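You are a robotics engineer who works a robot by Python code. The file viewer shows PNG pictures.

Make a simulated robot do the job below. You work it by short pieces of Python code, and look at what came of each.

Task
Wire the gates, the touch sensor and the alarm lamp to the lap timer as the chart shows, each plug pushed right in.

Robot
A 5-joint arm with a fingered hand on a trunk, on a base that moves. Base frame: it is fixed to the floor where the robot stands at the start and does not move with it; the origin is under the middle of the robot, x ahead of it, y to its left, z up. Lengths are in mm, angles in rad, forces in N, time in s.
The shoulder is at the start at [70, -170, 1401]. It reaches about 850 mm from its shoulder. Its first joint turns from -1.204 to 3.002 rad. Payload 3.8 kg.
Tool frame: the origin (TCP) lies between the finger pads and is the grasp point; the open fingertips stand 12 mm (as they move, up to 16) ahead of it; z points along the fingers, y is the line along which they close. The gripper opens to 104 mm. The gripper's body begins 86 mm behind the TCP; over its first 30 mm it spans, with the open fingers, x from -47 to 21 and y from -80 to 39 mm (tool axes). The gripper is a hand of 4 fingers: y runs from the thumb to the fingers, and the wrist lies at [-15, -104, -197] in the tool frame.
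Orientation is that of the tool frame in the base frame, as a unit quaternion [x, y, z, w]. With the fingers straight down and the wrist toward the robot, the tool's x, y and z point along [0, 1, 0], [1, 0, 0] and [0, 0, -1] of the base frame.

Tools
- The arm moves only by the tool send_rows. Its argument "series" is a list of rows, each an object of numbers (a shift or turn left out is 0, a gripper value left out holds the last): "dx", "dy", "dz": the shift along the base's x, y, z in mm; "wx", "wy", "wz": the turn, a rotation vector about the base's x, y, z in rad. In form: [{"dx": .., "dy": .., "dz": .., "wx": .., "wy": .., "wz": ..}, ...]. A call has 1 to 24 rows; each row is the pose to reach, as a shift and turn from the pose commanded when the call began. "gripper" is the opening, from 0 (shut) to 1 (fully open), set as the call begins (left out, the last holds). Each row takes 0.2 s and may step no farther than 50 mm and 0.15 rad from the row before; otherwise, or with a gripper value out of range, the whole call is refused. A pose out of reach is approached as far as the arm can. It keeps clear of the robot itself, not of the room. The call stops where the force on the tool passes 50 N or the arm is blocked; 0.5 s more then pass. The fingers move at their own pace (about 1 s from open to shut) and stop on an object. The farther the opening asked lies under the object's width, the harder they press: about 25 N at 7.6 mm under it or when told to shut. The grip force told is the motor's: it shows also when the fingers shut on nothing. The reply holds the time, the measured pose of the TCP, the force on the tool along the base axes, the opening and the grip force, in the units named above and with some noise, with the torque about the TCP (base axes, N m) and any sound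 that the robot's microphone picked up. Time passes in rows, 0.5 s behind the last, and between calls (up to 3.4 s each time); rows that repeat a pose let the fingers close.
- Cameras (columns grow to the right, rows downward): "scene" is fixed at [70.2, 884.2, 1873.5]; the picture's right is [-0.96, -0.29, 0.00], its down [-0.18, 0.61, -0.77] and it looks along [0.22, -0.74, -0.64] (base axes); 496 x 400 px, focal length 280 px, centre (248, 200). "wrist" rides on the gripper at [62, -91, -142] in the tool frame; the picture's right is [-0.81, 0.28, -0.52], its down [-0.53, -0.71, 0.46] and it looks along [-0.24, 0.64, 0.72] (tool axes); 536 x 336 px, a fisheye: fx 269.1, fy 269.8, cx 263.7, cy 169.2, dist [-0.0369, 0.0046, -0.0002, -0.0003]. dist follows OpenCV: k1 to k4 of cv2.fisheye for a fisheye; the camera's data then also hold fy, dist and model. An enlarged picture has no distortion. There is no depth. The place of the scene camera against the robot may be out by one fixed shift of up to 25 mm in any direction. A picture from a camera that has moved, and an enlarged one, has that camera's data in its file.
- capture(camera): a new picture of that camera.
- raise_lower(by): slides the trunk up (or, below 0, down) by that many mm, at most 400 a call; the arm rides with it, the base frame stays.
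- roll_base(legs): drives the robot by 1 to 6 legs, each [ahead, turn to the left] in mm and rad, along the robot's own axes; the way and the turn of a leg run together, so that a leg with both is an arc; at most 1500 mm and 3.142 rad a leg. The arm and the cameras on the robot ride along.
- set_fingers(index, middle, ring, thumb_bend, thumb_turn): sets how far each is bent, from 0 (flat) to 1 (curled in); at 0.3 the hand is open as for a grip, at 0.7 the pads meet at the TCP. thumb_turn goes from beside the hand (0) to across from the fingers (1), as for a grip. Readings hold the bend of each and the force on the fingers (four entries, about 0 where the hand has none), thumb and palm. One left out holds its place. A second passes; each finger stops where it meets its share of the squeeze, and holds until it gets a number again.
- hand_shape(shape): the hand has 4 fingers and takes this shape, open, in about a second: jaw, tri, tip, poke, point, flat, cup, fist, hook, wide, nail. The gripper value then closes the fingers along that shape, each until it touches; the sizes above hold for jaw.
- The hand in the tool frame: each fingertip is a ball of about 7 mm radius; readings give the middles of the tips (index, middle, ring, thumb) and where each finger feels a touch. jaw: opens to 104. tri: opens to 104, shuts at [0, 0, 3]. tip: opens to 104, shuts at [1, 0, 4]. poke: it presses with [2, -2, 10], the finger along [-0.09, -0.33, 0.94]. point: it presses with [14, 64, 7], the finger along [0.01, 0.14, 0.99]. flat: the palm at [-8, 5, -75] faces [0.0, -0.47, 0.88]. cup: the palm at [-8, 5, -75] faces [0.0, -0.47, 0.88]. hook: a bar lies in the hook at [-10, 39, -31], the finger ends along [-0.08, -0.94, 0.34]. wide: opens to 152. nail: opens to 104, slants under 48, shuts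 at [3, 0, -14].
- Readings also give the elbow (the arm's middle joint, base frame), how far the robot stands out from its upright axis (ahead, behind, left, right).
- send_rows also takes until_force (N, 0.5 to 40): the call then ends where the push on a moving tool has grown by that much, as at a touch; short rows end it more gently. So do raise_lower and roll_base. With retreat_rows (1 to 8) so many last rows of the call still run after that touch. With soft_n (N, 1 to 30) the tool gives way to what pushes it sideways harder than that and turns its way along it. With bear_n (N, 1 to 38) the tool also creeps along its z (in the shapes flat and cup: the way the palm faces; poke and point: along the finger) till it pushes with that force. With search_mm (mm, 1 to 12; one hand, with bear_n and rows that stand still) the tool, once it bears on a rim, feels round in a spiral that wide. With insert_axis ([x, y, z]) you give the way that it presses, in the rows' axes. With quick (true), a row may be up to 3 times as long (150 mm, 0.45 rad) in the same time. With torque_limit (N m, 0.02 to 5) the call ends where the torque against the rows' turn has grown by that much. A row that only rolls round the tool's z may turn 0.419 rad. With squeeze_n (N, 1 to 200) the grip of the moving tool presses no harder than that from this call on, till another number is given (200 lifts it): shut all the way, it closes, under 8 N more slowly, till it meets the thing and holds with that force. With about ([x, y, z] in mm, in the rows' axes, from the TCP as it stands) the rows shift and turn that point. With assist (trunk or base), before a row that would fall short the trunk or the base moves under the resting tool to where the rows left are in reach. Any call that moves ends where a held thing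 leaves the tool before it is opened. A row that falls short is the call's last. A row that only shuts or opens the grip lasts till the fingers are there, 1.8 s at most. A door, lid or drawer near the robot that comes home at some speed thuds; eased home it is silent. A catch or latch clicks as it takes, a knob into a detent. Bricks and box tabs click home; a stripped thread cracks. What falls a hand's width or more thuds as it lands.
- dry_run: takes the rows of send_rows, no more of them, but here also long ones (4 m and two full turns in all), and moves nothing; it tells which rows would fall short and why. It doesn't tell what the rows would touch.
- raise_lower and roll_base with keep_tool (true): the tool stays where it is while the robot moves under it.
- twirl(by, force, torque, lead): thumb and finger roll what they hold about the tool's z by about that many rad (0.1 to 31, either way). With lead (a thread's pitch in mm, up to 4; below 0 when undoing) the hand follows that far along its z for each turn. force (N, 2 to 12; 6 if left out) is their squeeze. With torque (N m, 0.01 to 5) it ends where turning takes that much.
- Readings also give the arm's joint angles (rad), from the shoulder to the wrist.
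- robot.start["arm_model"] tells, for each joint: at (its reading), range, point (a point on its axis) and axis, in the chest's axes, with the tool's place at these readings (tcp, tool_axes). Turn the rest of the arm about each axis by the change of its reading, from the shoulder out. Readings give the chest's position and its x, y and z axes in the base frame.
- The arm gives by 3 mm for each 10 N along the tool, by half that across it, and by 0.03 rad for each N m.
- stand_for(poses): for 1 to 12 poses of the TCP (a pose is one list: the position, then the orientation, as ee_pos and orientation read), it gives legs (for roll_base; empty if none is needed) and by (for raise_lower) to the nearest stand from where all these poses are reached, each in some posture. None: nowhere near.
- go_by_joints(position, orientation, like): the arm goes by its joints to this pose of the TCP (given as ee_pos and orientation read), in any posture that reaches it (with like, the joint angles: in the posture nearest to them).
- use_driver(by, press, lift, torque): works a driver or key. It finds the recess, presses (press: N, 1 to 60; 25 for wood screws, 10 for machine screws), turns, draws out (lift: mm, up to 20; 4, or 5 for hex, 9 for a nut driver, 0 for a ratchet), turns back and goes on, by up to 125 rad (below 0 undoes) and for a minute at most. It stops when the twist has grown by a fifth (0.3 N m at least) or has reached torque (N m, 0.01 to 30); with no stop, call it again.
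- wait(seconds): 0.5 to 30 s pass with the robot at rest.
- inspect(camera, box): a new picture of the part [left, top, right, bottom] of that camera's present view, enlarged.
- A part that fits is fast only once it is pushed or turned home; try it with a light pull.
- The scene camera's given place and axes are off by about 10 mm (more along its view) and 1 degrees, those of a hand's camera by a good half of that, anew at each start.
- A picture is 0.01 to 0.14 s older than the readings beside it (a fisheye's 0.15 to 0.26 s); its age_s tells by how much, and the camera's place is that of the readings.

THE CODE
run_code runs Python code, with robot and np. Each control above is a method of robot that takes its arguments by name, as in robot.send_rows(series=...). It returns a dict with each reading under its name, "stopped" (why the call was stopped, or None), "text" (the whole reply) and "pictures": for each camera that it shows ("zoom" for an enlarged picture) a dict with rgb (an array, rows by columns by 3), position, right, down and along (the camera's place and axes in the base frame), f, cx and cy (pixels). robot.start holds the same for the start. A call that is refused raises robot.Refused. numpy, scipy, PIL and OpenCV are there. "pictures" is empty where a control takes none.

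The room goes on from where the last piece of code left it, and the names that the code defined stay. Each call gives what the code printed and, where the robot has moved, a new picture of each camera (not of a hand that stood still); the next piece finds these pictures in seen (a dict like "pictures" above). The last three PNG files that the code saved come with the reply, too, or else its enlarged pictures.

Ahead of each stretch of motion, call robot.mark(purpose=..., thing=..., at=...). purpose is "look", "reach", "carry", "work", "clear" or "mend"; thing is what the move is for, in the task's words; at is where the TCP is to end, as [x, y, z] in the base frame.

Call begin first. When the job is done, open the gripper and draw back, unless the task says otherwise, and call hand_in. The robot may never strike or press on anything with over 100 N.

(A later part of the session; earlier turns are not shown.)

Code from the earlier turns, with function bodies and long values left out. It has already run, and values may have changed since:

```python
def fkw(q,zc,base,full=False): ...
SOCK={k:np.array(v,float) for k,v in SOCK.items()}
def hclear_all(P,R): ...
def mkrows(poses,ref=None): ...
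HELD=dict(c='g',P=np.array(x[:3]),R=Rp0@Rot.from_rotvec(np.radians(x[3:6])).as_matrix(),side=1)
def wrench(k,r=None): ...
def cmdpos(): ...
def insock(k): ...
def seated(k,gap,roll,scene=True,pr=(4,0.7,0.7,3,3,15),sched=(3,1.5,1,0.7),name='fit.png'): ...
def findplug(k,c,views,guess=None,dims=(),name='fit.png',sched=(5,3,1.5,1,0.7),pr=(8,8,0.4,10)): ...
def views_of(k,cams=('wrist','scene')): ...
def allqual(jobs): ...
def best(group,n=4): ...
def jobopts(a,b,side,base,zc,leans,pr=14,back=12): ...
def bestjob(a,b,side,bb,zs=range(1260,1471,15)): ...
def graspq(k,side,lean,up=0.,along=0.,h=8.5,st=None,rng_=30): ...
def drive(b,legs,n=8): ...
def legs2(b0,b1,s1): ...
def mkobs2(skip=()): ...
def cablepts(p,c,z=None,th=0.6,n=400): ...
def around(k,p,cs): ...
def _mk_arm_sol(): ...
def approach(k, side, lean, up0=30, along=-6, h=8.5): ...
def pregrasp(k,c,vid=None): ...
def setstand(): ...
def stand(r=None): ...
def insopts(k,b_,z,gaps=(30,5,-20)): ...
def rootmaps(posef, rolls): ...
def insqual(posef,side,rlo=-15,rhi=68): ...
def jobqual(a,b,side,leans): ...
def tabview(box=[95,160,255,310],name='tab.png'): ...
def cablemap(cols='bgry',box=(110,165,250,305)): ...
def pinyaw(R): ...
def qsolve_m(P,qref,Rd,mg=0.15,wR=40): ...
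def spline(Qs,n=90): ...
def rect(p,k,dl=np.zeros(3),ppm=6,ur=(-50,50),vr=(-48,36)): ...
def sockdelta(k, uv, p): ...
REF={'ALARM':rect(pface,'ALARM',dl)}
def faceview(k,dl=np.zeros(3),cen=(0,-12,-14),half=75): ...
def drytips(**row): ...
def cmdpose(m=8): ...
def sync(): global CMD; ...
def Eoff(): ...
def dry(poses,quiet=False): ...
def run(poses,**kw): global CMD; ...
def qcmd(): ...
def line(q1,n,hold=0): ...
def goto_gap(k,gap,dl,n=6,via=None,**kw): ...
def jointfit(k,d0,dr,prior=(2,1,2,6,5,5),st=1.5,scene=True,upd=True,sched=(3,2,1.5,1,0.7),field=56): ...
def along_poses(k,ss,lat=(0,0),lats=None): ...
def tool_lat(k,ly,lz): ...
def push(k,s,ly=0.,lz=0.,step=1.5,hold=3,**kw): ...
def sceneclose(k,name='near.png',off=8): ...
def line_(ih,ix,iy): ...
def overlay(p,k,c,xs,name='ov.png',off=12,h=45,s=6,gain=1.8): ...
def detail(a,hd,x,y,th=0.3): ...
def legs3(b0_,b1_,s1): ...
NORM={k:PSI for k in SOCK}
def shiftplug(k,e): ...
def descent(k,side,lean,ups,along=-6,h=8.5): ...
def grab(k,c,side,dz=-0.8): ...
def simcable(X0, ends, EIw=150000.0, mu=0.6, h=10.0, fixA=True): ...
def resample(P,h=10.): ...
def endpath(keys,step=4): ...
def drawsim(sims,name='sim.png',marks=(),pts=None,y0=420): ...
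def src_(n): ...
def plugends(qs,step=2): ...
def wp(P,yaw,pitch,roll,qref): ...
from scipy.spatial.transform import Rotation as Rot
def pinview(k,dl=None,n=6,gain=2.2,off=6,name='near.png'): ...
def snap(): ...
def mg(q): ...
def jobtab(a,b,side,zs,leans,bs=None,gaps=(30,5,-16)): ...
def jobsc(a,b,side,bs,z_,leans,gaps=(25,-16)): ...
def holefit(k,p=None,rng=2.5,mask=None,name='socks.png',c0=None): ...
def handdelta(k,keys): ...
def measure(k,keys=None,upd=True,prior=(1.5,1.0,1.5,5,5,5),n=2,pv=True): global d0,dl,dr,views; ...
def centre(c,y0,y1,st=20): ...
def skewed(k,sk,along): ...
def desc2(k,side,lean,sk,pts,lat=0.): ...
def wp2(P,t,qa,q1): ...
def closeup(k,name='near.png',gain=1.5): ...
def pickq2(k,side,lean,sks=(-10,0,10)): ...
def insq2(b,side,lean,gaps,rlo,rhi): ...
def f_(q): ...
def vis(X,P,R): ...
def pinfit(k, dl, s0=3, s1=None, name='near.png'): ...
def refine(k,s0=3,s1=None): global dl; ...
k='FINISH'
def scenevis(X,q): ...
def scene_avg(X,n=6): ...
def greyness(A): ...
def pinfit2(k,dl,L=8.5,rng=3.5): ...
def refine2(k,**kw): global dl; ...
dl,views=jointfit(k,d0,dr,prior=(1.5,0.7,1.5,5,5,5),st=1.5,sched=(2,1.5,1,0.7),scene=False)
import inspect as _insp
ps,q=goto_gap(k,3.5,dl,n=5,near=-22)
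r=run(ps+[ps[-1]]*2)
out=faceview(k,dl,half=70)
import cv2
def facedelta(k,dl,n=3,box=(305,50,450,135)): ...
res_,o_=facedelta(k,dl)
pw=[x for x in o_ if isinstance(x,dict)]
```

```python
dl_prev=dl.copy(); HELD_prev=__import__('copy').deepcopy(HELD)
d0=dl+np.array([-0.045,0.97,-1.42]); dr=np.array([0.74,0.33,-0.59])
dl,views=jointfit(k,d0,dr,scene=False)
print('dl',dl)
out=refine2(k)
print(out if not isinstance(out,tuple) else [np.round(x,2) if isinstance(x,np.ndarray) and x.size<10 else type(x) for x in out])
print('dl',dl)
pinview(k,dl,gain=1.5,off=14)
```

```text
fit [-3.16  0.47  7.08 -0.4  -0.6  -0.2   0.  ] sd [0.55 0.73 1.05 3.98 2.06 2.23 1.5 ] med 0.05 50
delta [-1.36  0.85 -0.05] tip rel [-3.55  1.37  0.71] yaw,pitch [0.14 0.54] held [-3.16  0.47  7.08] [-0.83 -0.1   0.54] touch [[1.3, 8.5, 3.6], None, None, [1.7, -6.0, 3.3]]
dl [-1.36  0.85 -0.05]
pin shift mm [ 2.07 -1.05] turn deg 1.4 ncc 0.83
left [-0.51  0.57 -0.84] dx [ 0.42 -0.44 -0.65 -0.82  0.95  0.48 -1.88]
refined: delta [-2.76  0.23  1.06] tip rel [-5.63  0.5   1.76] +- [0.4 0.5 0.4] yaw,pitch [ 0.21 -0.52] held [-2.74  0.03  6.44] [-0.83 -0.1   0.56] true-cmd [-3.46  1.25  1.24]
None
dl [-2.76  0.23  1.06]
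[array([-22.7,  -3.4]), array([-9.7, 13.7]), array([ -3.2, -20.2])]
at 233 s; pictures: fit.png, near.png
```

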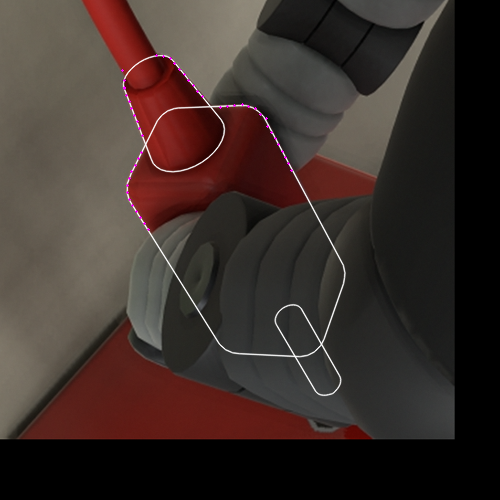

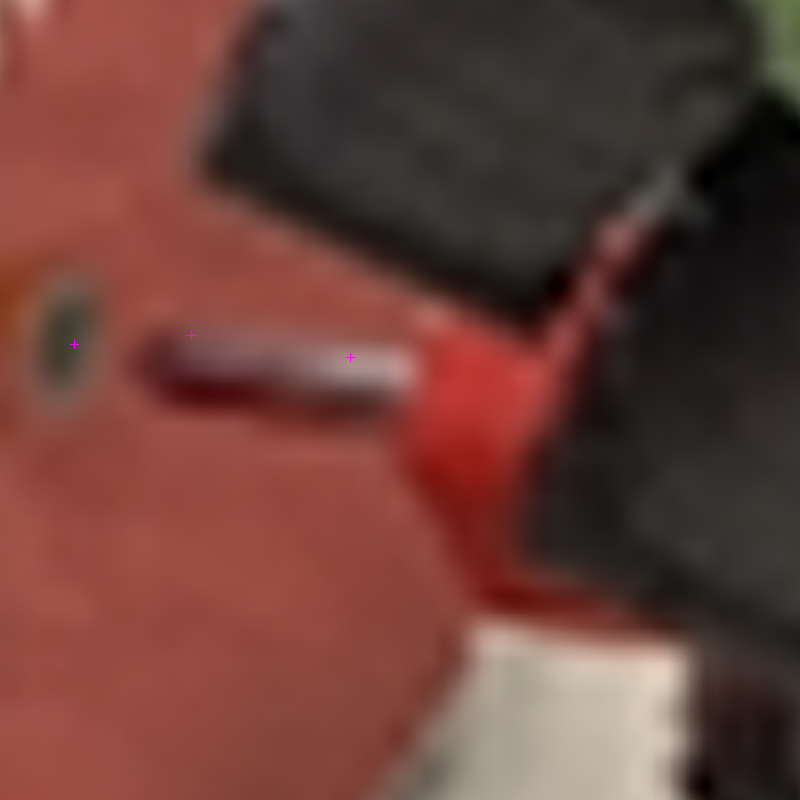

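```python
HELD=__import__('copy').deepcopy(HELD_prev)
dl,views=jointfit(k,d0,dr,scene=False)
print('dl',dl)
pinview(k,dl,gain=1.5,off=14,n=10)
from PIL import Image, ImageDraw
im=np.array(Image.open('near.png').convert('RGB')).astype(float)
Rr=im[250:480,0:480,0]; Gg=im[250:480,0:480,1]
def st(a,lo,hi): return np.clip((a-lo)/(hi-lo),0,1)*255
top=np.hstack([st(Rr,60,190),st(Rr-Gg,0,110)])
Image.fromarray(top.astype(np.uint8)).resize((1920,460),Image.BICUBIC).save('chan.png')
for x in (170,200,230,260,300,340,380):
    col=(im[:,x-6:x+6,0]).mean(1); colg=(im[:,x-6:x+6,0]-im[:,x-6:x+6,1]).mean(1)
    print(x,'R',np.round(col[310:450:10]).astype(int),'R-G',np.round(colg[310:450:10]).astype(int))
print('row',np.round(im[355:372,20:220:10,0].mean(0)).astype(int))
```

```text
fit [-3.18  0.48  7.13 -0.58 -0.64 -0.3   0.  ] sd [0.55 0.73 1.06 3.97 2.11 2.28 1.5 ] med 0.05 50
delta [-1.36  0.85 -0.05] tip rel [-3.5   1.33  0.71] yaw,pitch [0.07 0.62] held [-3.18  0.48  7.13] [-0.83 -0.11  0.54] touch [[1.3, 8.5, 3.6], None, None, [1.7, -6.0, 3.3]]
dl [-1.36  0.85 -0.05]
[array([-22.7,  -3.4]), array([-9.7, 13.7]), array([ -3.2, -20.2])]
170 R [153 142 124 108  95  89  86  83  88 103 128 147 155 155] R-G [73 68 61 56 50 48 50 56 63 68 73 74 75 75]
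200 R [146 142 135 126 118 107  96  78  70  82 113 141 153 155] R-G [70 64 56 48 43 43 46 52 60 66 71 73 74 75]
230 R [149 147 142 136 131 120 108  85  73  81 109 138 151 153] R-G [71 64 55 48 42 41 44 51 59 64 69 71 73 74]
260 R [150 150 148 143 135 122 108  92  84  87 104 123 138 148] R-G [74 68 58 50 43 40 41 46 54 60 66 70 72 74]
300 R [149 149 149 147 144 136 126 111 100  95  99 110 127 146] R-G [74 70 62 53 43 35 33 36 43 51 60 66 71 74]
340 R [152 150 149 149 161 167 159 130  97  82  83  99 118 139] R-G [76 73 65 55 43 33 28 27 32 40 49 56 64 69]
380 R [152 150 147 146 162 174 171 145 114  99  98 108 121 135] R-G [75 74 69 60 47 36 30 28 33 41 51 57 65 70]
row [132 123 102  81  73  80  99 116 132 136 132 119 115  94  89  88  93 100 104 110]
at 233 s; pictures: fit.png, near.png, chan.png
```

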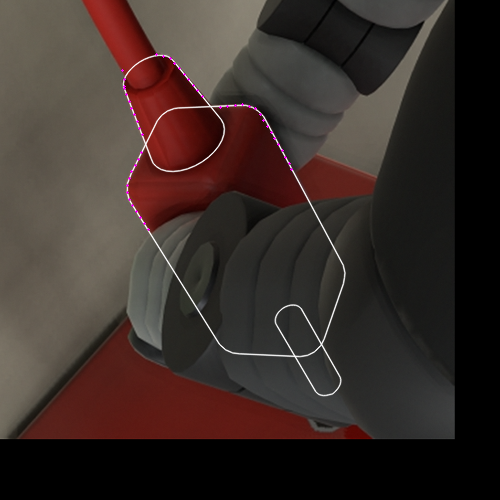

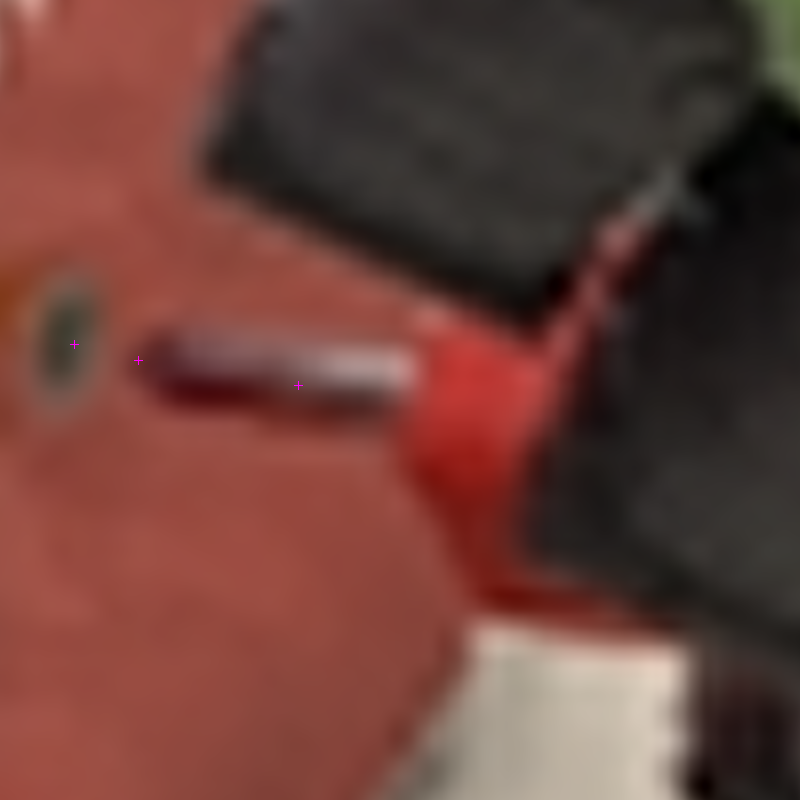

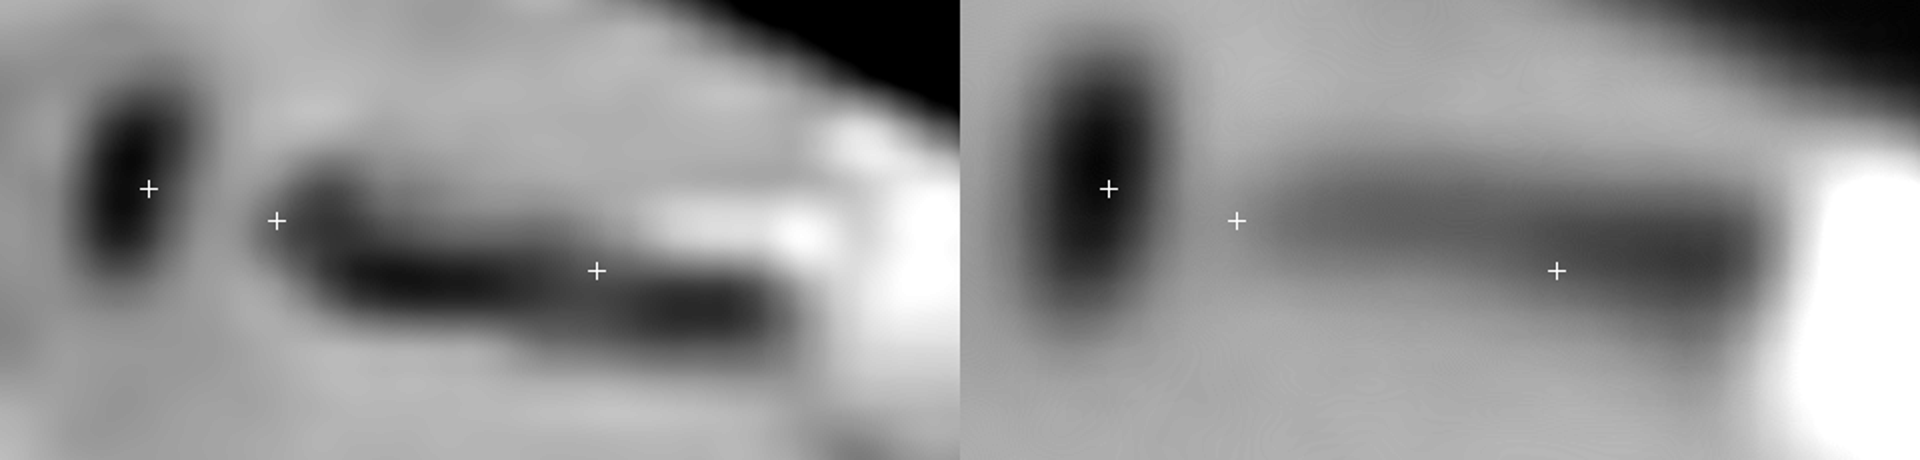

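```python
ss=[0.4,1.0,1.8,2.8,4.0,5.2,6.4,7.6,8.8,10.0,11.2,12.4]
lats=[(-0.7,-0.3),(-1.35,-0.6)]+[(-1.4,-0.6)]*10
ps=along_poses(k,ss,lats=lats)
P0=CMD[0].copy()
robot.mark(purpose='work',thing='push the red plug into the FINISH gate socket',at=[float(v) for v in ps[-1][0]])
r=run(ps,until_force=3.5)
print(r['stopped'], CMD[0]-P0)
wrench(k)
pinview(k,dl,gain=1.5,off=8)
```

```text
{'t': 235.9, 'stopped': "stopped in row 12: the force on the tool changed by as much as was asked; the commanded pose now lies on the row's line, as far along as the tool got", 'ee_pos': [848.5, -431.8, 844.5], 'wrist_force': [-0.1, -1.0, 1.4], 'width': 7.9, 'grip_force': 23.5, 'joint angles': [-0.801, 0.834, 0.0, 0.85, 0.0, 0.201, 0.278], 'chest position': [188.8, -451.1, 1464.1]}
SHORT/STOP
settled [ 849.76 -431.81  843.86] minus cmd [-0.31 -0.5  -1.66] [0. 0. 0.]
stopped in row 12: the force on the tool changed by as much as was asked; the commanded pose now lies on the row's line, as far along as the tool got [ 8.78 -1.47 -0.57]
force on plug (n,ytool,ztool) [0.15 1.44 0.94] moment at pin Nmm [-30. -47.  33.] tips [1.8, 12.2, 3.9] [0.9, -10.4, 2.6] ff 22.8 23.6
[array([-22.7,  -3.4]), array([-9.7, 13.7]), array([ -3.2, -20.2])]
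at 236 s; pictures: scene, wrist, near.png
```

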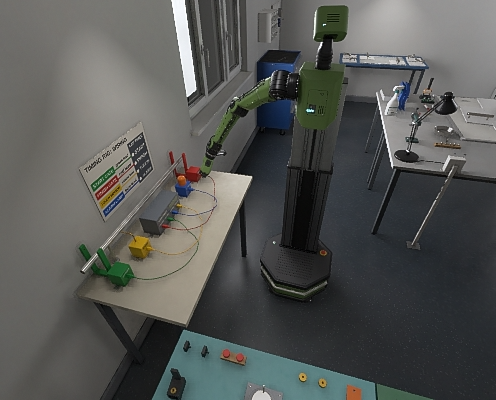

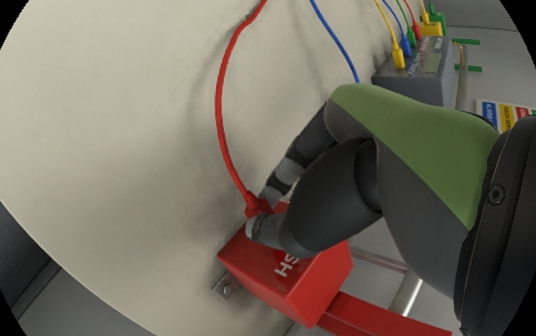

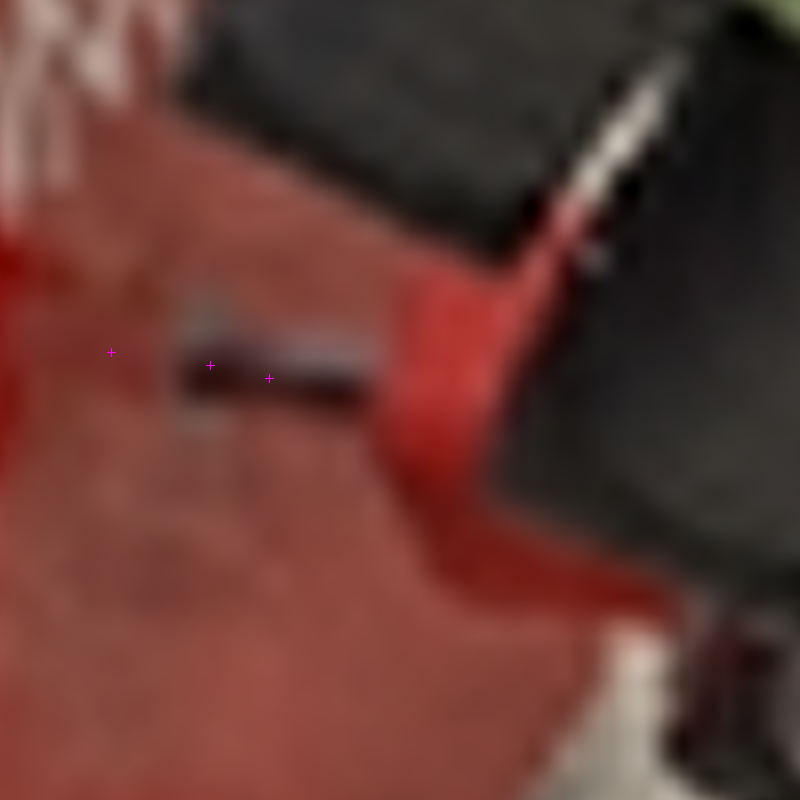

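```python
r=push(k,7.5,ly=-0.6,step=1.4)
print(r['stopped'], [l for l in r['text'].split('\n') if 'heard' in l or 'force' in l])
wrench(k)
pinview(k,dl,gain=1.5,off=8)
```

```text
{'t': 237.8, 'stopped': None, 'ee_pos': [853.4, -430.6, 844.6], 'wrist_force': [-7.5, -0.3, 1.4], 'width': 6.9, 'grip_force': 25.2, 'joint angles': [-0.761, 0.824, 0.0, 0.77, 0.0, 0.281, 0.271], 'chest position': [187.7, -450.0, 1464.5]}
settled [ 854.92 -429.3   843.94] minus cmd [-2.68  2.35 -1.81] [ 0.38  0.2  -0.16]
force on plug (n,ytool,ztool) [7.51 0.42 1.34] moment at pin Nmm [  9. -84.  -4.] tips [1.1, 11.6, 4.2] [2.0, -9.9, 3.3] ff 26.3 26.7
mean force: [-8.06, -0.15, 1.16]
None ['wrist_force: [-7.5, -0.3, 1.4]', 'mean force: [-8.06, -0.15, 1.16]', 'grip_force: 25.2', 'finger forces: [26.3, 0.0, 0.0, 0.1, 26.7, 0.0]']
force on plug (n,ytool,ztool) [7.51 0.42 1.34] moment at pin Nmm [  9. -84.  -4.] tips [1.1, 11.6, 4.2] [2.0, -9.9, 3.3] ff 26.3 26.7
[array([-22.7,  -3.4]), array([-9.7, 13.7]), array([ -3.2, -20.2])]
at 238 s; pictures: scene, wrist, near.png
```

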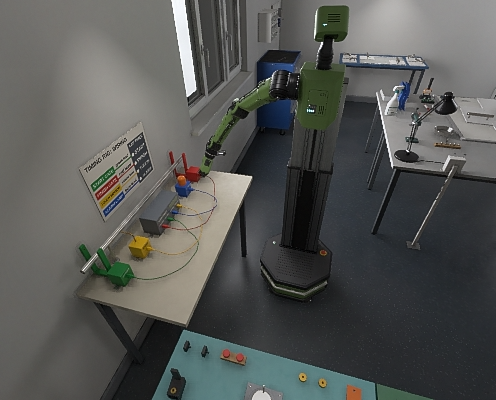

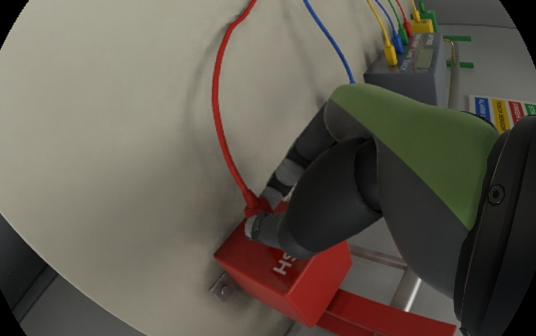

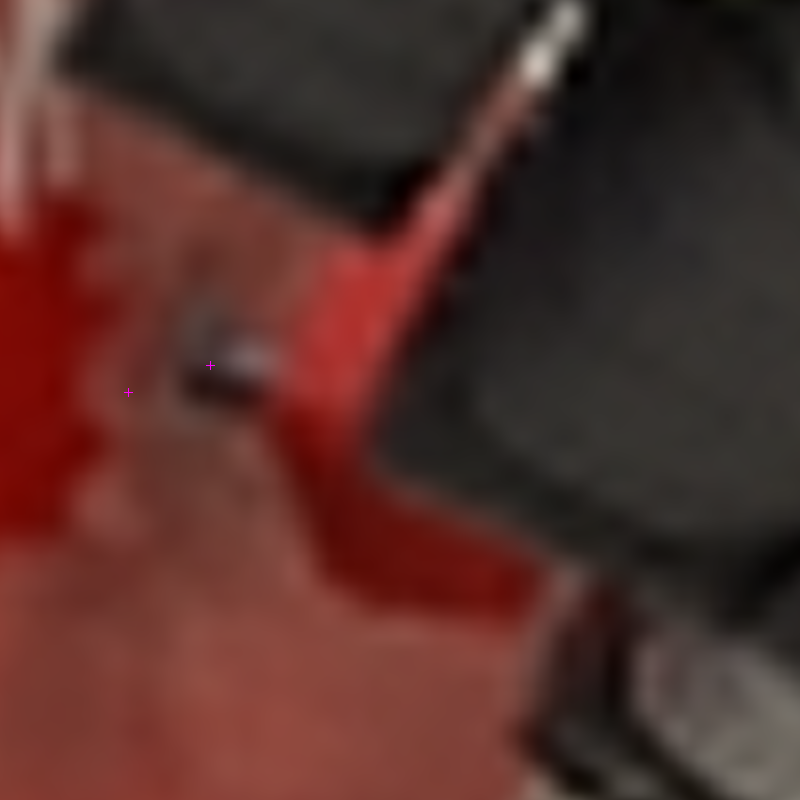

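```python
r=push(k,8.2,ly=-1.4,step=1.4)
print(r['stopped'], [l for l in r['text'].split('\n') if 'heard' in l or 'force' in l])
pinview(k,dl,gain=1.5,off=8)
```

```text
{'t': 239.9, 'stopped': None, 'ee_pos': [859.9, -430.7, 846.1], 'wrist_force': [-11.5, -0.8, 0.5], 'width': 7.3, 'grip_force': 25.1, 'joint angles': [-0.717, 0.813, 0.0, 0.668, 0.0, 0.387, 0.26], 'chest position': [187.9, -450.9, 1463.8]}
settled [ 860.04 -430.3   845.37] minus cmd [-5.81  2.48 -0.85] [0.35 0.43 0.22]
heard: snap
force on plug (n,ytool,ztool) [11.52  0.4   0.4 ] moment at pin Nmm [  6. -40. -35.] tips [1.1, 11.6, 4.2] [2.0, -9.9, 3.3] ff 27.3 26.8
mean force: [-12.28, -0.4, -0.12]
None ['wrist_force: [-11.5, -0.8, 0.5]', 'mean force: [-12.28, -0.4, -0.12]', 'grip_force: 25.1', 'finger forces: [27.3, 0.0, 0.1, 0.0, 26.8, 0.1]', 'heard: snap']
[array([-22.7,  -3.4]), array([-9.7, 13.7]), array([ -3.2, -20.2])]
at 240 s; pictures: scene, wrist, near.png
```

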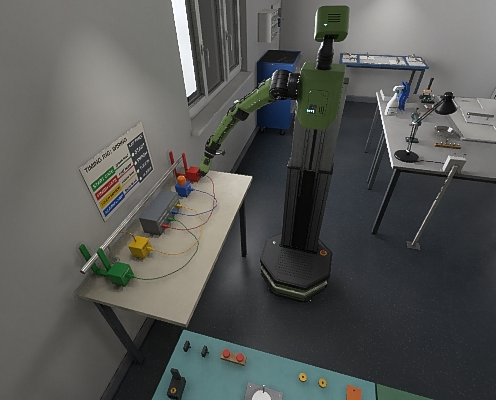

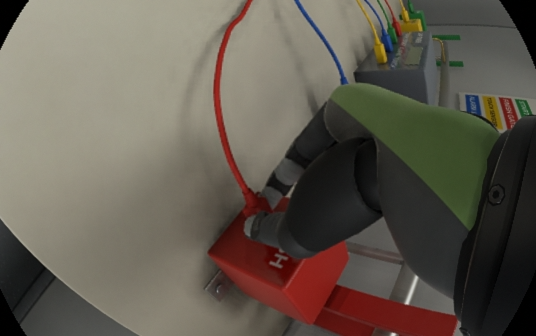

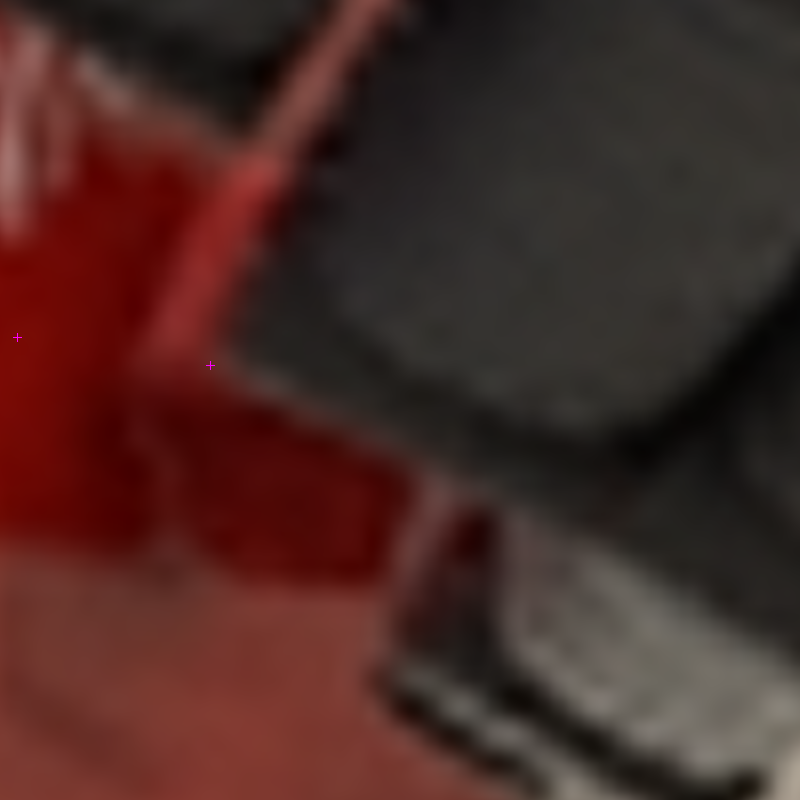

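```python
robot.mark(purpose='work',thing='light pull on the red plug at the FINISH gate',at=[float(v) for v in (CMD[0]+np.array([-9.3,0.8,0]))])
r=push(k,-9.3,ly=1.3,step=3)
print(r['stopped'], [l for l in r['text'].split('\n') if 'heard' in l or 'force' in l])
pinview(k,dl,gain=1.5,off=8)
```

```text
{'t': 241.4, 'stopped': None, 'ee_pos': [857.9, -430.7, 846.0], 'wrist_force': [3.1, -0.4, -1.5], 'width': 7.0, 'grip_force': 25.3, 'joint angles': [-0.77, 0.831, 0.0, 0.782, 0.0, 0.265, 0.272], 'chest position': [190.6, -450.5, 1464.0]}
settled [ 857.77 -429.62  845.02] minus cmd [ 1.27  2.13 -0.81] [ 0.19 -0.04  0.04]
force on plug (n,ytool,ztool) [-3.08  0.   -1.6 ] moment at pin Nmm [-24.  30. -76.] tips [1.1, 11.6, 4.2] [0.7, -10.0, 3.0] ff 25.5 25.9
mean force: [2.63, -0.24, -1.01]
None ['wrist_force: [3.1, -0.4, -1.5]', 'mean force: [2.63, -0.24, -1.01]', 'grip_force: 25.3', 'finger forces: [25.5, 0.0, 0.1, 0.1, 25.9, 0.0]']
[array([-22.7,  -3.4]), array([-9.7, 13.7]), array([ -3.2, -20.2])]
at 241 s; pictures: scene, wrist, near.png
```

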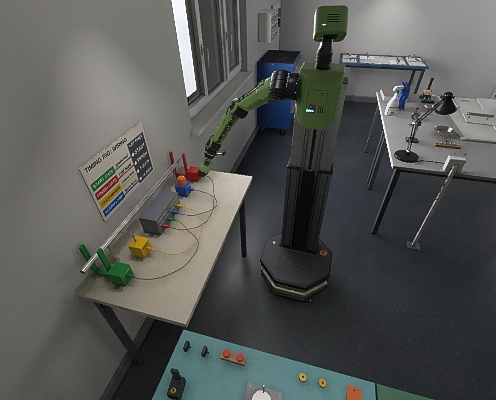

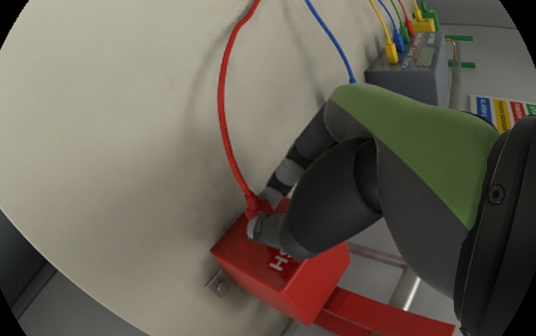

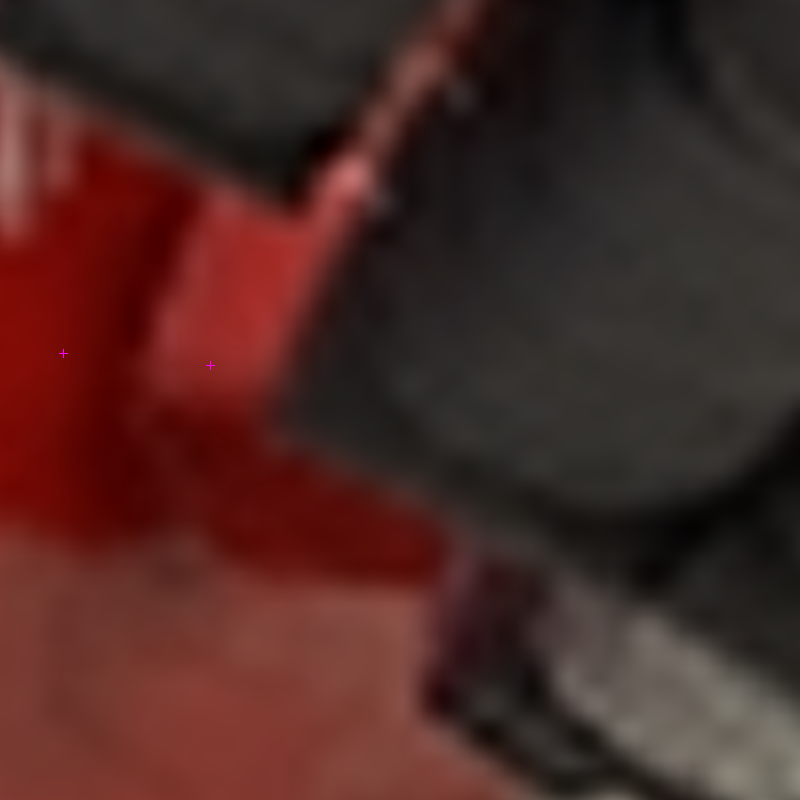

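```python
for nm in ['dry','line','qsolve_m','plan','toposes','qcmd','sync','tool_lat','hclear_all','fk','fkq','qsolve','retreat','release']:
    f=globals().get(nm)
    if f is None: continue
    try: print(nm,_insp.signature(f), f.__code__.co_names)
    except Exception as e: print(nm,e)
print(CMD, qcmd())
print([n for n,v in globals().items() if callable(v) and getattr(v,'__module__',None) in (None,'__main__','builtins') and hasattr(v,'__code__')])
```

```text
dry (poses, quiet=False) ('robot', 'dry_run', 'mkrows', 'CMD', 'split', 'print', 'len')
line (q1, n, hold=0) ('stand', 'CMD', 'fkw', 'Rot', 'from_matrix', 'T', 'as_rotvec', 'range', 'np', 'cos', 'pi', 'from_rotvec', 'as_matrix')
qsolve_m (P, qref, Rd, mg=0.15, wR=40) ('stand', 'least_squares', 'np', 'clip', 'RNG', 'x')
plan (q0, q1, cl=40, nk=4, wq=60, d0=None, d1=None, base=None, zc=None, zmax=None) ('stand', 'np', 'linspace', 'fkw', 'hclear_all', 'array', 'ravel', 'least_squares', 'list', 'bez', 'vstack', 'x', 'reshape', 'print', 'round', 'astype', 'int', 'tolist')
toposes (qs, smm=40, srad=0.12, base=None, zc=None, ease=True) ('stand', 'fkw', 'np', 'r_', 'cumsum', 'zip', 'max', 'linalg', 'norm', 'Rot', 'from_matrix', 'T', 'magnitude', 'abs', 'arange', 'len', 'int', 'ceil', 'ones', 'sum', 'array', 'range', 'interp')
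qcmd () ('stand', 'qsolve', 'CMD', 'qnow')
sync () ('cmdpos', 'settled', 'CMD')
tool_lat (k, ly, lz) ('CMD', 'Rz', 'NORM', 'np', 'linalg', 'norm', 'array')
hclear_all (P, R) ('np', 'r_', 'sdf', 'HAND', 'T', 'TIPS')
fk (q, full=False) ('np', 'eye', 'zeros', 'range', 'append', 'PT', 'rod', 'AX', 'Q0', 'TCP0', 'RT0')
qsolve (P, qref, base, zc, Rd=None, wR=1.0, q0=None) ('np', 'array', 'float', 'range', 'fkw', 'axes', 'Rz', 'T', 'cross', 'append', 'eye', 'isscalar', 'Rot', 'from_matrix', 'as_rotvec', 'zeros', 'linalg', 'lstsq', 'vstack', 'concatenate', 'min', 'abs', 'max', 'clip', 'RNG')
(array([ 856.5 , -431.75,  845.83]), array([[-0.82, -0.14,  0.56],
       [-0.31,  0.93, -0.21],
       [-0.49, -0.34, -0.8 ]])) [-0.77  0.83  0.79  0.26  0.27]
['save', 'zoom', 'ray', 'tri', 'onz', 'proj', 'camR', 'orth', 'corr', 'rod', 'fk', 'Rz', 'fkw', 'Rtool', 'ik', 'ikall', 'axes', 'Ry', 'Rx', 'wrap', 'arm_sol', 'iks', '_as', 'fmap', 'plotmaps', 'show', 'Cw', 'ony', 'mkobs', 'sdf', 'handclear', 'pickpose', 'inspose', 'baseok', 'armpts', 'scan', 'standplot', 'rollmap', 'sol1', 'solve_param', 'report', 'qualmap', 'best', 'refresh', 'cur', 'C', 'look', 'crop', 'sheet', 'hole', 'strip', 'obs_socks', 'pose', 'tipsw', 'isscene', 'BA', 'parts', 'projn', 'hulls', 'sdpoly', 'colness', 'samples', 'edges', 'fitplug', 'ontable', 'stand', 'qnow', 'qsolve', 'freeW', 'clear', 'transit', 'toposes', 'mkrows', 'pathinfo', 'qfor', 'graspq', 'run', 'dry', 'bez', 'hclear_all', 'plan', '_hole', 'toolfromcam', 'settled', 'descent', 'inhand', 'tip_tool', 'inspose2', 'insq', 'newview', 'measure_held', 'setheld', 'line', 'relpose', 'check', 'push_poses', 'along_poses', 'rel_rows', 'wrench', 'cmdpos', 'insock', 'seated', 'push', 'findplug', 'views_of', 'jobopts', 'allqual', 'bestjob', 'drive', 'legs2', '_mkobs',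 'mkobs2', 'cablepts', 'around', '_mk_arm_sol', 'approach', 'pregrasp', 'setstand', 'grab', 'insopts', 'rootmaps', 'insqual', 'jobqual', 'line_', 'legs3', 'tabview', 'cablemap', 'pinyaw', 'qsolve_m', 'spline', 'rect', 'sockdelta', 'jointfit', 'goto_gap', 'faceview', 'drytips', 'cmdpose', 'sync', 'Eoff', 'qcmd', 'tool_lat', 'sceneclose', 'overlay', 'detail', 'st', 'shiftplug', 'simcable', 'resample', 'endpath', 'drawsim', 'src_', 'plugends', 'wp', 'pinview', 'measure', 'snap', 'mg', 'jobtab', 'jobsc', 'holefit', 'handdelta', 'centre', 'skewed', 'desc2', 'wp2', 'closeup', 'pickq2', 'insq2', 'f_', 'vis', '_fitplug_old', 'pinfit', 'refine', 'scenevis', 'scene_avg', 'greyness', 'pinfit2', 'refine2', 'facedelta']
at 241 s; pictures: none, as the robot has not moved
```

```python
Pc,Rc=CMD[0].copy(),CMD[1].copy()
q0=qcmd()
P1=Pc+np.array([2.0,0.8,-0.5])
tz=Rc[:,2]
way=[P1,P1]
ups=[4,14,30,52,78,104,126,142,150]
for s in ups:
    f=s/150
    way.append(P1-tz*s+np.array([-25,-10,0])*f*f)
ps=[];qq=q0.copy()
for P in way:
    o=qsolve_m(P,qq,Rc)
    qq=o[0] if isinstance(o,tuple) else o
    b,zc=stand()
    Pn,Rn=fkw(qq,b,zc)[:2]
    ps.append((Pn,Rn))
    print(np.round(P,1),np.round(Pn-P,1),np.round(qq,2),round(np.degrees(Rot.from_matrix(Rn@Rc.T).magnitude()),1),np.round(np.min(hclear_all(Pn,Rn)),1))
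```

```text
Traceback (most recent call last):
  File "code223", line 15, in <module>
    Pn,Rn=fkw(qq,b,zc)[:2]
          ~~~^^^^^^^^^
  File "code8", line 19, in fkw
    o=fk(q,full); B=Rz(base[2]); c=np.array([base[0],base[1],zc])
                       ~~~~^^^
TypeError: 'float' object is not subscriptable
at 241 s; pictures: none, as the robot has not moved
```

```python
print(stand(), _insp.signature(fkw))
S_=stand()
print(qsolve_m(P1,q0,Rc))
```

```text
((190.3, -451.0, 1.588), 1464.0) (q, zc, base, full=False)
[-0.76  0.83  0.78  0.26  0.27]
at 241 s; pictures: none, as the robot has not moved
```

```python
ps=[];qq=q0.copy()
b_,zc_=stand()
for P in way:
    qq=qsolve_m(P,qq,Rc)
    Pn,Rn=fkw(qq,zc_,b_)[:2]
    ps.append((Pn,Rn))
    print(np.round(P,1),np.round(Pn-P,1),np.round(qq,2),round(np.degrees(Rot.from_matrix(Rn@Rc.T).magnitude()),1),np.round(np.min(hclear_all(Pn,Rn)),1))
ps=[(P,R) for P,(Pn,R) in zip(way,ps)]
dry(ps)
```

```text
[ 858.5 -430.9  845.3] [-0. -0.  0.] [-0.76  0.83  0.78  0.26  0.27] 0.4 5.5
[ 858.5 -430.9  845.3] [-0. -0.  0.] [-0.76  0.83  0.78  0.26  0.27] 0.4 5.5
[ 856.2 -430.1  848.5] [ 0.  0. -0.] [-0.79  0.84  0.82  0.24  0.29] 0.3 8.3
[ 850.5 -428.1  856.6] [ 0.1  0.  -0.1] [-0.85  0.87  0.91  0.2   0.34] 1.8 15.1
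[ 840.7 -425.1  869.4] [ 0.2  0.1 -0.3] [-0.95  0.93  1.04  0.12  0.42] 4.2 24.4
[ 826.4 -421.3  887.1] [ 1.9  0.5 -3.1] [-1.    0.97  0.99  0.37  0.5 ] 12.0 36.8
[ 808.1 -417.4  907.9] [ 2.7  0.2 -3.5] [-1.    0.98  0.86  0.73  0.53] 24.2 57.2
[ 788.3 -414.1  928.8] [ 3.2 -0.1 -3.9] [-1.    0.98  0.79  0.97  0.54] 33.6 81.5
[ 770.4 -411.8  946.4] [ 3.7 -0.2 -4.2] [-1.    0.98  0.75  1.13  0.56] 40.8 103.8
[ 756.7 -410.4  959.3] [ 4.  -0.4 -4.4] [-1.    0.98  0.73  1.24  0.57] 45.9 120.8
[ 749.6 -409.8  965.7] [ 4.2 -0.4 -4.6] [-1.    0.98  0.72  1.29  0.57] 48.4 129.6
11 rows: would fall short: row 6, 7, 8, 9, 10, 11 (row 6: the arm can't take that pose from this posture; short by 13.0 mm and 0.087 rad; no clear posture reaches the last pose from here; with assist the robot looks for a place from which the rows are in reach)
at 241 s; pictures: scene, wrist
```

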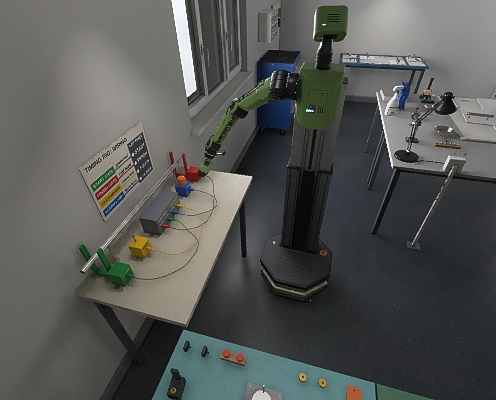

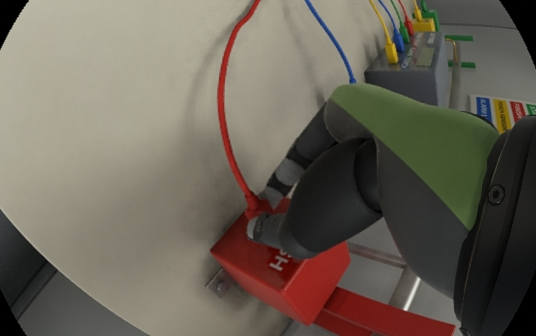

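```python
from scipy.optimize import least_squares
from scipy.interpolate import PchipInterpolator, CubicSpline
qa=qsolve_m(P1,q0,Rc)
qb=qsolve_m(P1-tz*14,qa,Rc); qc=qsolve_m(P1-tz*26,qb,Rc)
def costend(q):
    Pn,Rn=fkw(q,zc_,b_)[:2]
    return np.r_[(Pn-np.array([815,-400,950]))*np.array([0.4,0.15,1]), 40*Rot.from_matrix(Rn@Rc.T).as_rotvec(), 30*(q-qc), 600*max(0,-1.05-q[0])]
qe=least_squares(costend,qc).x
print(np.round(qe,2), np.round(fkw(qe,zc_,b_)[0],1), np.degrees(Rot.from_matrix(fkw(qe,zc_,b_)[1]@Rc.T).magnitude()))
sp=PchipInterpolator([0,14,26,125],np.array([qa,qb,qc,qe]))
ps=[fkw(qa,zc_,b_)[:2]]*2
for s in [4,13,27,46,68,90,108,120,125]:
    q_=sp(s); Pn,Rn=fkw(q_,zc_,b_)[:2]
    ps.append((Pn,Rn))
    print(s,np.round(Pn,1),np.round(Rc.T@(Pn-P1),1),np.round(q_,2),round(np.degrees(Rot.from_matrix(Rn@Rc.T).magnitude()),1),np.round(np.min(hclear_all(Pn,Rn)),1))
dry(ps)
```

```text
[-1.05  1.23  1.07  0.48  0.66] [ 841.4 -309.2  941.3] 20.991465702580648
4 [ 856.3 -430.1  848.5] [-0.1  0.  -3.9] [-0.79  0.84  0.82  0.24  0.29] 0.2 8.2
13 [ 851.3 -428.2  855.7] [ -0.1   0.1 -12.9] [-0.84  0.87  0.9   0.2   0.33] 1.6 14.3
27 [ 844.8 -425.   866.9] [ -1.2   0.1 -26.2] [-0.92  0.92  1.    0.14  0.41] 3.5 20.6
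46 [ 857.2 -415.2  884.2] [-22.8   1.6 -35.2] [-0.97  0.98  1.03  0.15  0.48] 4.0 13.6
68 [ 867.5 -396.9  902. ] [-45.5  11.  -47.5] [-1.01  1.06  1.05  0.17  0.55] 4.8 16.3
90 [ 869.4 -369.7  917.3] [-62.9  30.8 -64.4] [-1.03  1.13  1.06  0.23  0.61] 7.5 36.7
108 [ 860.9 -340.8  928.9] [-70.5  55.  -84.5] [-1.05  1.18  1.07  0.33  0.65] 12.8 35.3
120 [ 848.4 -318.8  937.3] [ -71.2   74.3 -102.8] [-1.05  1.22  1.07  0.43  0.66] 18.2 36.9
125 [ 841.4 -309.2  941.3] [ -70.3   82.9 -111.9] [-1.05  1.23  1.07  0.48  0.66] 21.0 43.9
11 rows: every row is in reach
at 241 s; pictures: scene, wrist
```

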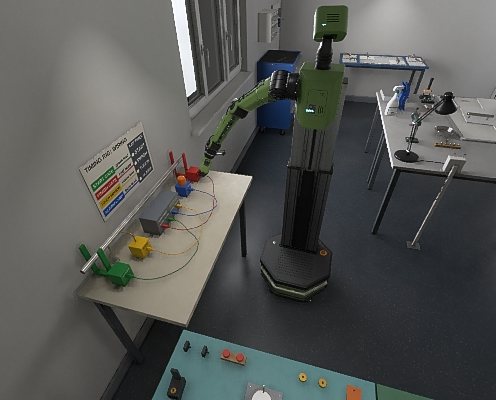

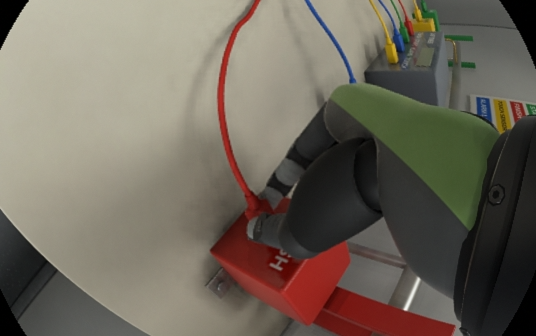

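```python
qe=np.array([-1.02,1.03,0.86,0.92,0.56])
qm=np.array([-0.99,0.98,1.00,0.33,0.49])
sp=PchipInterpolator([0,14,26,55,130],np.array([qa,qb,qc,qm,qe]))
ps=[fkw(qa,zc_,b_)[:2]]*2
for s in [4,13,26,42,56,70,85,100,113,124,130]:
    q_=sp(s); Pn,Rn=fkw(q_,zc_,b_)[:2]
    print(s,np.round(Pn,1),np.round(Rc.T@(Pn-P1),1),np.round(q_,2),round(Rot.from_matrix(Rn@ps[-1][1].T).magnitude(),3),np.round(np.min(hclear_all(Pn,Rn)),1))
    ps.append((Pn,Rn))
dry(ps)
Pn,Rn=ps[-1]
cam=Pn+Rn@np.array([62,-91,-142]); al=Rn@np.array([-0.24,0.64,0.72]); rt=Rn@np.array([-0.81,0.28,-0.52]); dn=Rn@np.array([-0.53,-0.71,0.46])
for kk in SOCK:
    v=np.array(SOCK[kk])-cam; th=np.arccos(v@al/np.linalg.norm(v)); u=np.array([v@rt,v@dn]); u/=np.linalg.norm(u)
    print(kk,np.round(np.array([264,169])+269*th*u),round(np.linalg.norm(v)))
```

```text
4 [ 856.3 -430.1  848.5] [-0.1  0.  -3.9] [-0.79  0.84  0.82  0.24  0.29] 0.011 8.2
13 [ 851.3 -428.2  855.7] [ -0.1   0.1 -12.9] [-0.84  0.87  0.9   0.2   0.33] 0.024 14.3
26 [ 844.1 -425.5  866. ] [ -0.1   0.1 -25.7] [-0.92  0.92  1.    0.14  0.4 ] 0.033 21.3
42 [ 845.9 -425.8  878.3] [ -7.5  -4.6 -34.6] [-0.97  0.96  1.    0.22  0.46] 0.054 20.3
56 [ 834.6 -413.5  884.6] [ -5.1   6.3 -48.5] [-0.99  0.98  1.    0.34  0.49] 0.1 30.9
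70 [ 824.  -402.9  890.1] [ -2.4  15.8 -61.1] [-1.    1.    0.99  0.44  0.51] 0.087 40.9
85 [ 814.4 -395.1  897.8] [ -0.7  21.7 -74.2] [-1.01  1.01  0.97  0.55  0.53] 0.088 51.0
100 [ 806.2 -390.6  907.1] [  0.1  23.9 -87.2] [-1.01  1.02  0.94  0.67  0.55] 0.085 60.9
113 [ 799.5 -389.   916.3] [  0.6  23.2 -98.7] [-1.02  1.03  0.91  0.77  0.56] 0.073 70.1
124 [ 793.7 -389.2  924.9] [   1.1   21.  -108.8] [-1.02  1.03  0.88  0.87  0.56] 0.062 78.6
130 [ 790.5 -389.9  929.9] [   1.5   19.1 -114.5] [-1.02  1.03  0.86  0.92  0.56] 0.034 83.6
13 rows: every row is in reach
START [393. 122.] 912
TOUCHs [386. 136.] 759
tF [375. 156.] 614
tS [369. 166.] 563
tA [362. 178.] 513
tT [353. 192.] 465
ALARM [312. 250.] 344
FINISH [229. 344.] 261
at 241 s; pictures: scene, wrist
```

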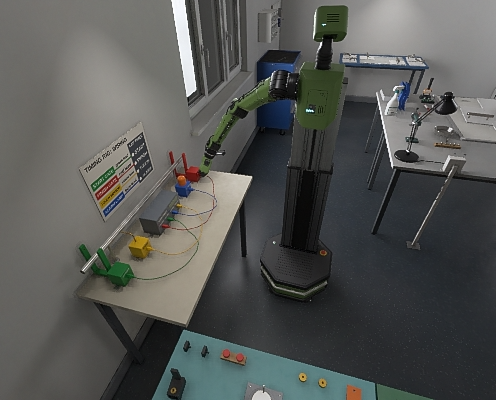

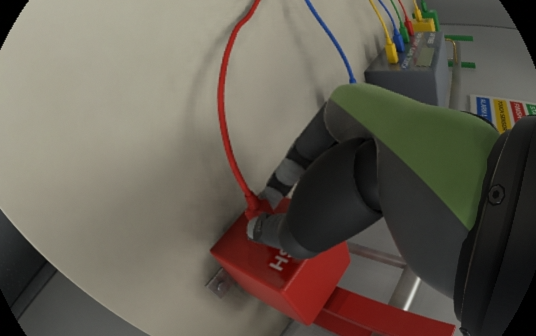

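```python
ps=[fkw(qa,zc_,b_)[:2]]*2
qq=qa.copy(); ok=True
for s in [4,13,26,39,53,68,85,103,118,128,132]:
    qq=qsolve_m(P1-tz*s,qq,Rc,mg=0.12); Pn,Rn=fkw(qq,zc_,b_)[:2]
    stp=Rot.from_matrix(Rn@ps[-1][1].T).magnitude()
    print(s,np.round(Pn,1),np.round(Rc.T@(Pn-P1),1),np.round(qq,2),round(stp,3),np.round(np.min(hclear_all(Pn,Rn)),1))
    ok&=stp<0.148
    ps.append((Pn,Rn))
txt=robot.dry_run(series=mkrows(ps))['text'] if False else None
dry(ps); print(ok)
```

```text
4 [ 856.3 -430.1  848.5] [-0.  0. -4.] [-0.79  0.84  0.82  0.24  0.29] 0.011 8.2
13 [ 851.3 -428.2  855.7] [ -0.    0.1 -12.9] [-0.85  0.87  0.9   0.2   0.33] 0.023 14.3
26 [ 844.1 -425.5  866. ] [ -0.1   0.1 -25.7] [-0.92  0.92  1.    0.14  0.4 ] 0.033 21.3
39 [ 836.9 -422.7  876.3] [ -0.1   0.2 -38.6] [-0.99  0.97  1.1   0.08  0.47] 0.034 29.2
53 [ 830.5 -419.3  884.9] [ -0.1   1.4 -49.8] [-1.03  1.    1.08  0.22  0.53] 0.099 36.2
68 [ 822.7 -416.4  896.5] [ -0.3   1.2 -64.1] [-1.03  1.01  0.97  0.5   0.55] 0.169 45.2
85 [ 813.6 -413.   909.9] [ -0.5   1.1 -80.7] [-1.03  1.01  0.9   0.7   0.57] 0.125 57.6
103 [ 803.9 -409.4  924.2] [ -0.7   1.  -98.3] [-1.03  1.02  0.85  0.86  0.59] 0.108 71.9
118 [ 795.8 -406.4  936.1] [  -0.8    0.9 -113. ] [-1.03  1.03  0.81  0.97  0.6 ] 0.08 84.2
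128 [ 790.4 -404.4  944. ] [  -0.9    0.8 -122.8] [-1.03  1.03  0.79  1.04  0.61] 0.05 92.7
132 [ 788.3 -403.6  947.2] [  -0.9    0.8 -126.7] [-1.03  1.03  0.79  1.06  0.62] 0.019 96.1
13 rows: every row is in reach
False
at 241 s; pictures: scene, wrist
```

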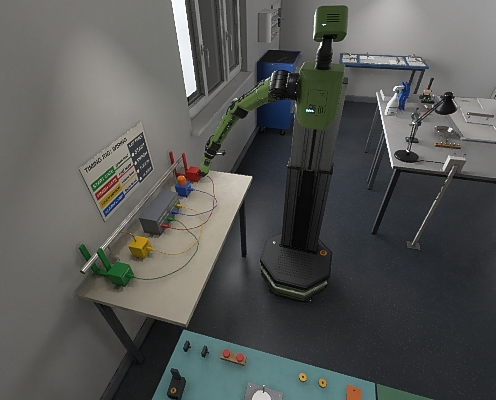

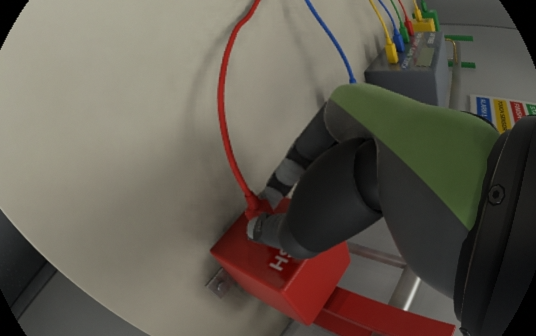

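```python
ps=[fkw(qa,zc_,b_)[:2]]*2
qq=qa.copy(); mx=0
for s in [4,13,26,39,51,61,73,87,103,118,128,132]:
    qq=qsolve_m(P1-tz*s,qq,Rc,mg=0.12); Pn,Rn=fkw(qq,zc_,b_)[:2]
    mx=max(mx,Rot.from_matrix(Rn@ps[-1][1].T).magnitude())
    ps.append((Pn,Rn))
print(mx)
assert mx<0.148
robot.mark(purpose='clear',thing='red plug at the FINISH gate',at=[float(v) for v in ps[-1][0]])
r=run(ps,gripper=0.3)
print(r['stopped'], [l for l in r['text'].split('\n') if 'heard' in l or 'force' in l])
tabview()
```

```text
0.1383661439802112
{'t': 244.7, 'stopped': None, 'ee_pos': [788.4, -402.9, 946.6], 'wrist_force': [0.3, -0.4, -0.5], 'width': 33.6, 'grip_force': 0.1, 'joint angles': [-1.026, 1.03, 0.0, 0.78, 0.0, 1.066, 0.614], 'chest position': [188.9, -449.6, 1463.9]}
settled [ 788.38 -401.62  945.99] minus cmd [ 0.1   1.95 -1.22] [ 0.26  0.02 -0.09]
None ['wrist_force: [0.3, -0.4, -0.5]', 'grip_force: 0.1', 'finger forces: [0.0, 0.1, 0.1, 0.0, 0.0, 0.0]']
at 245 s; pictures: scene, wrist, tab.png
```

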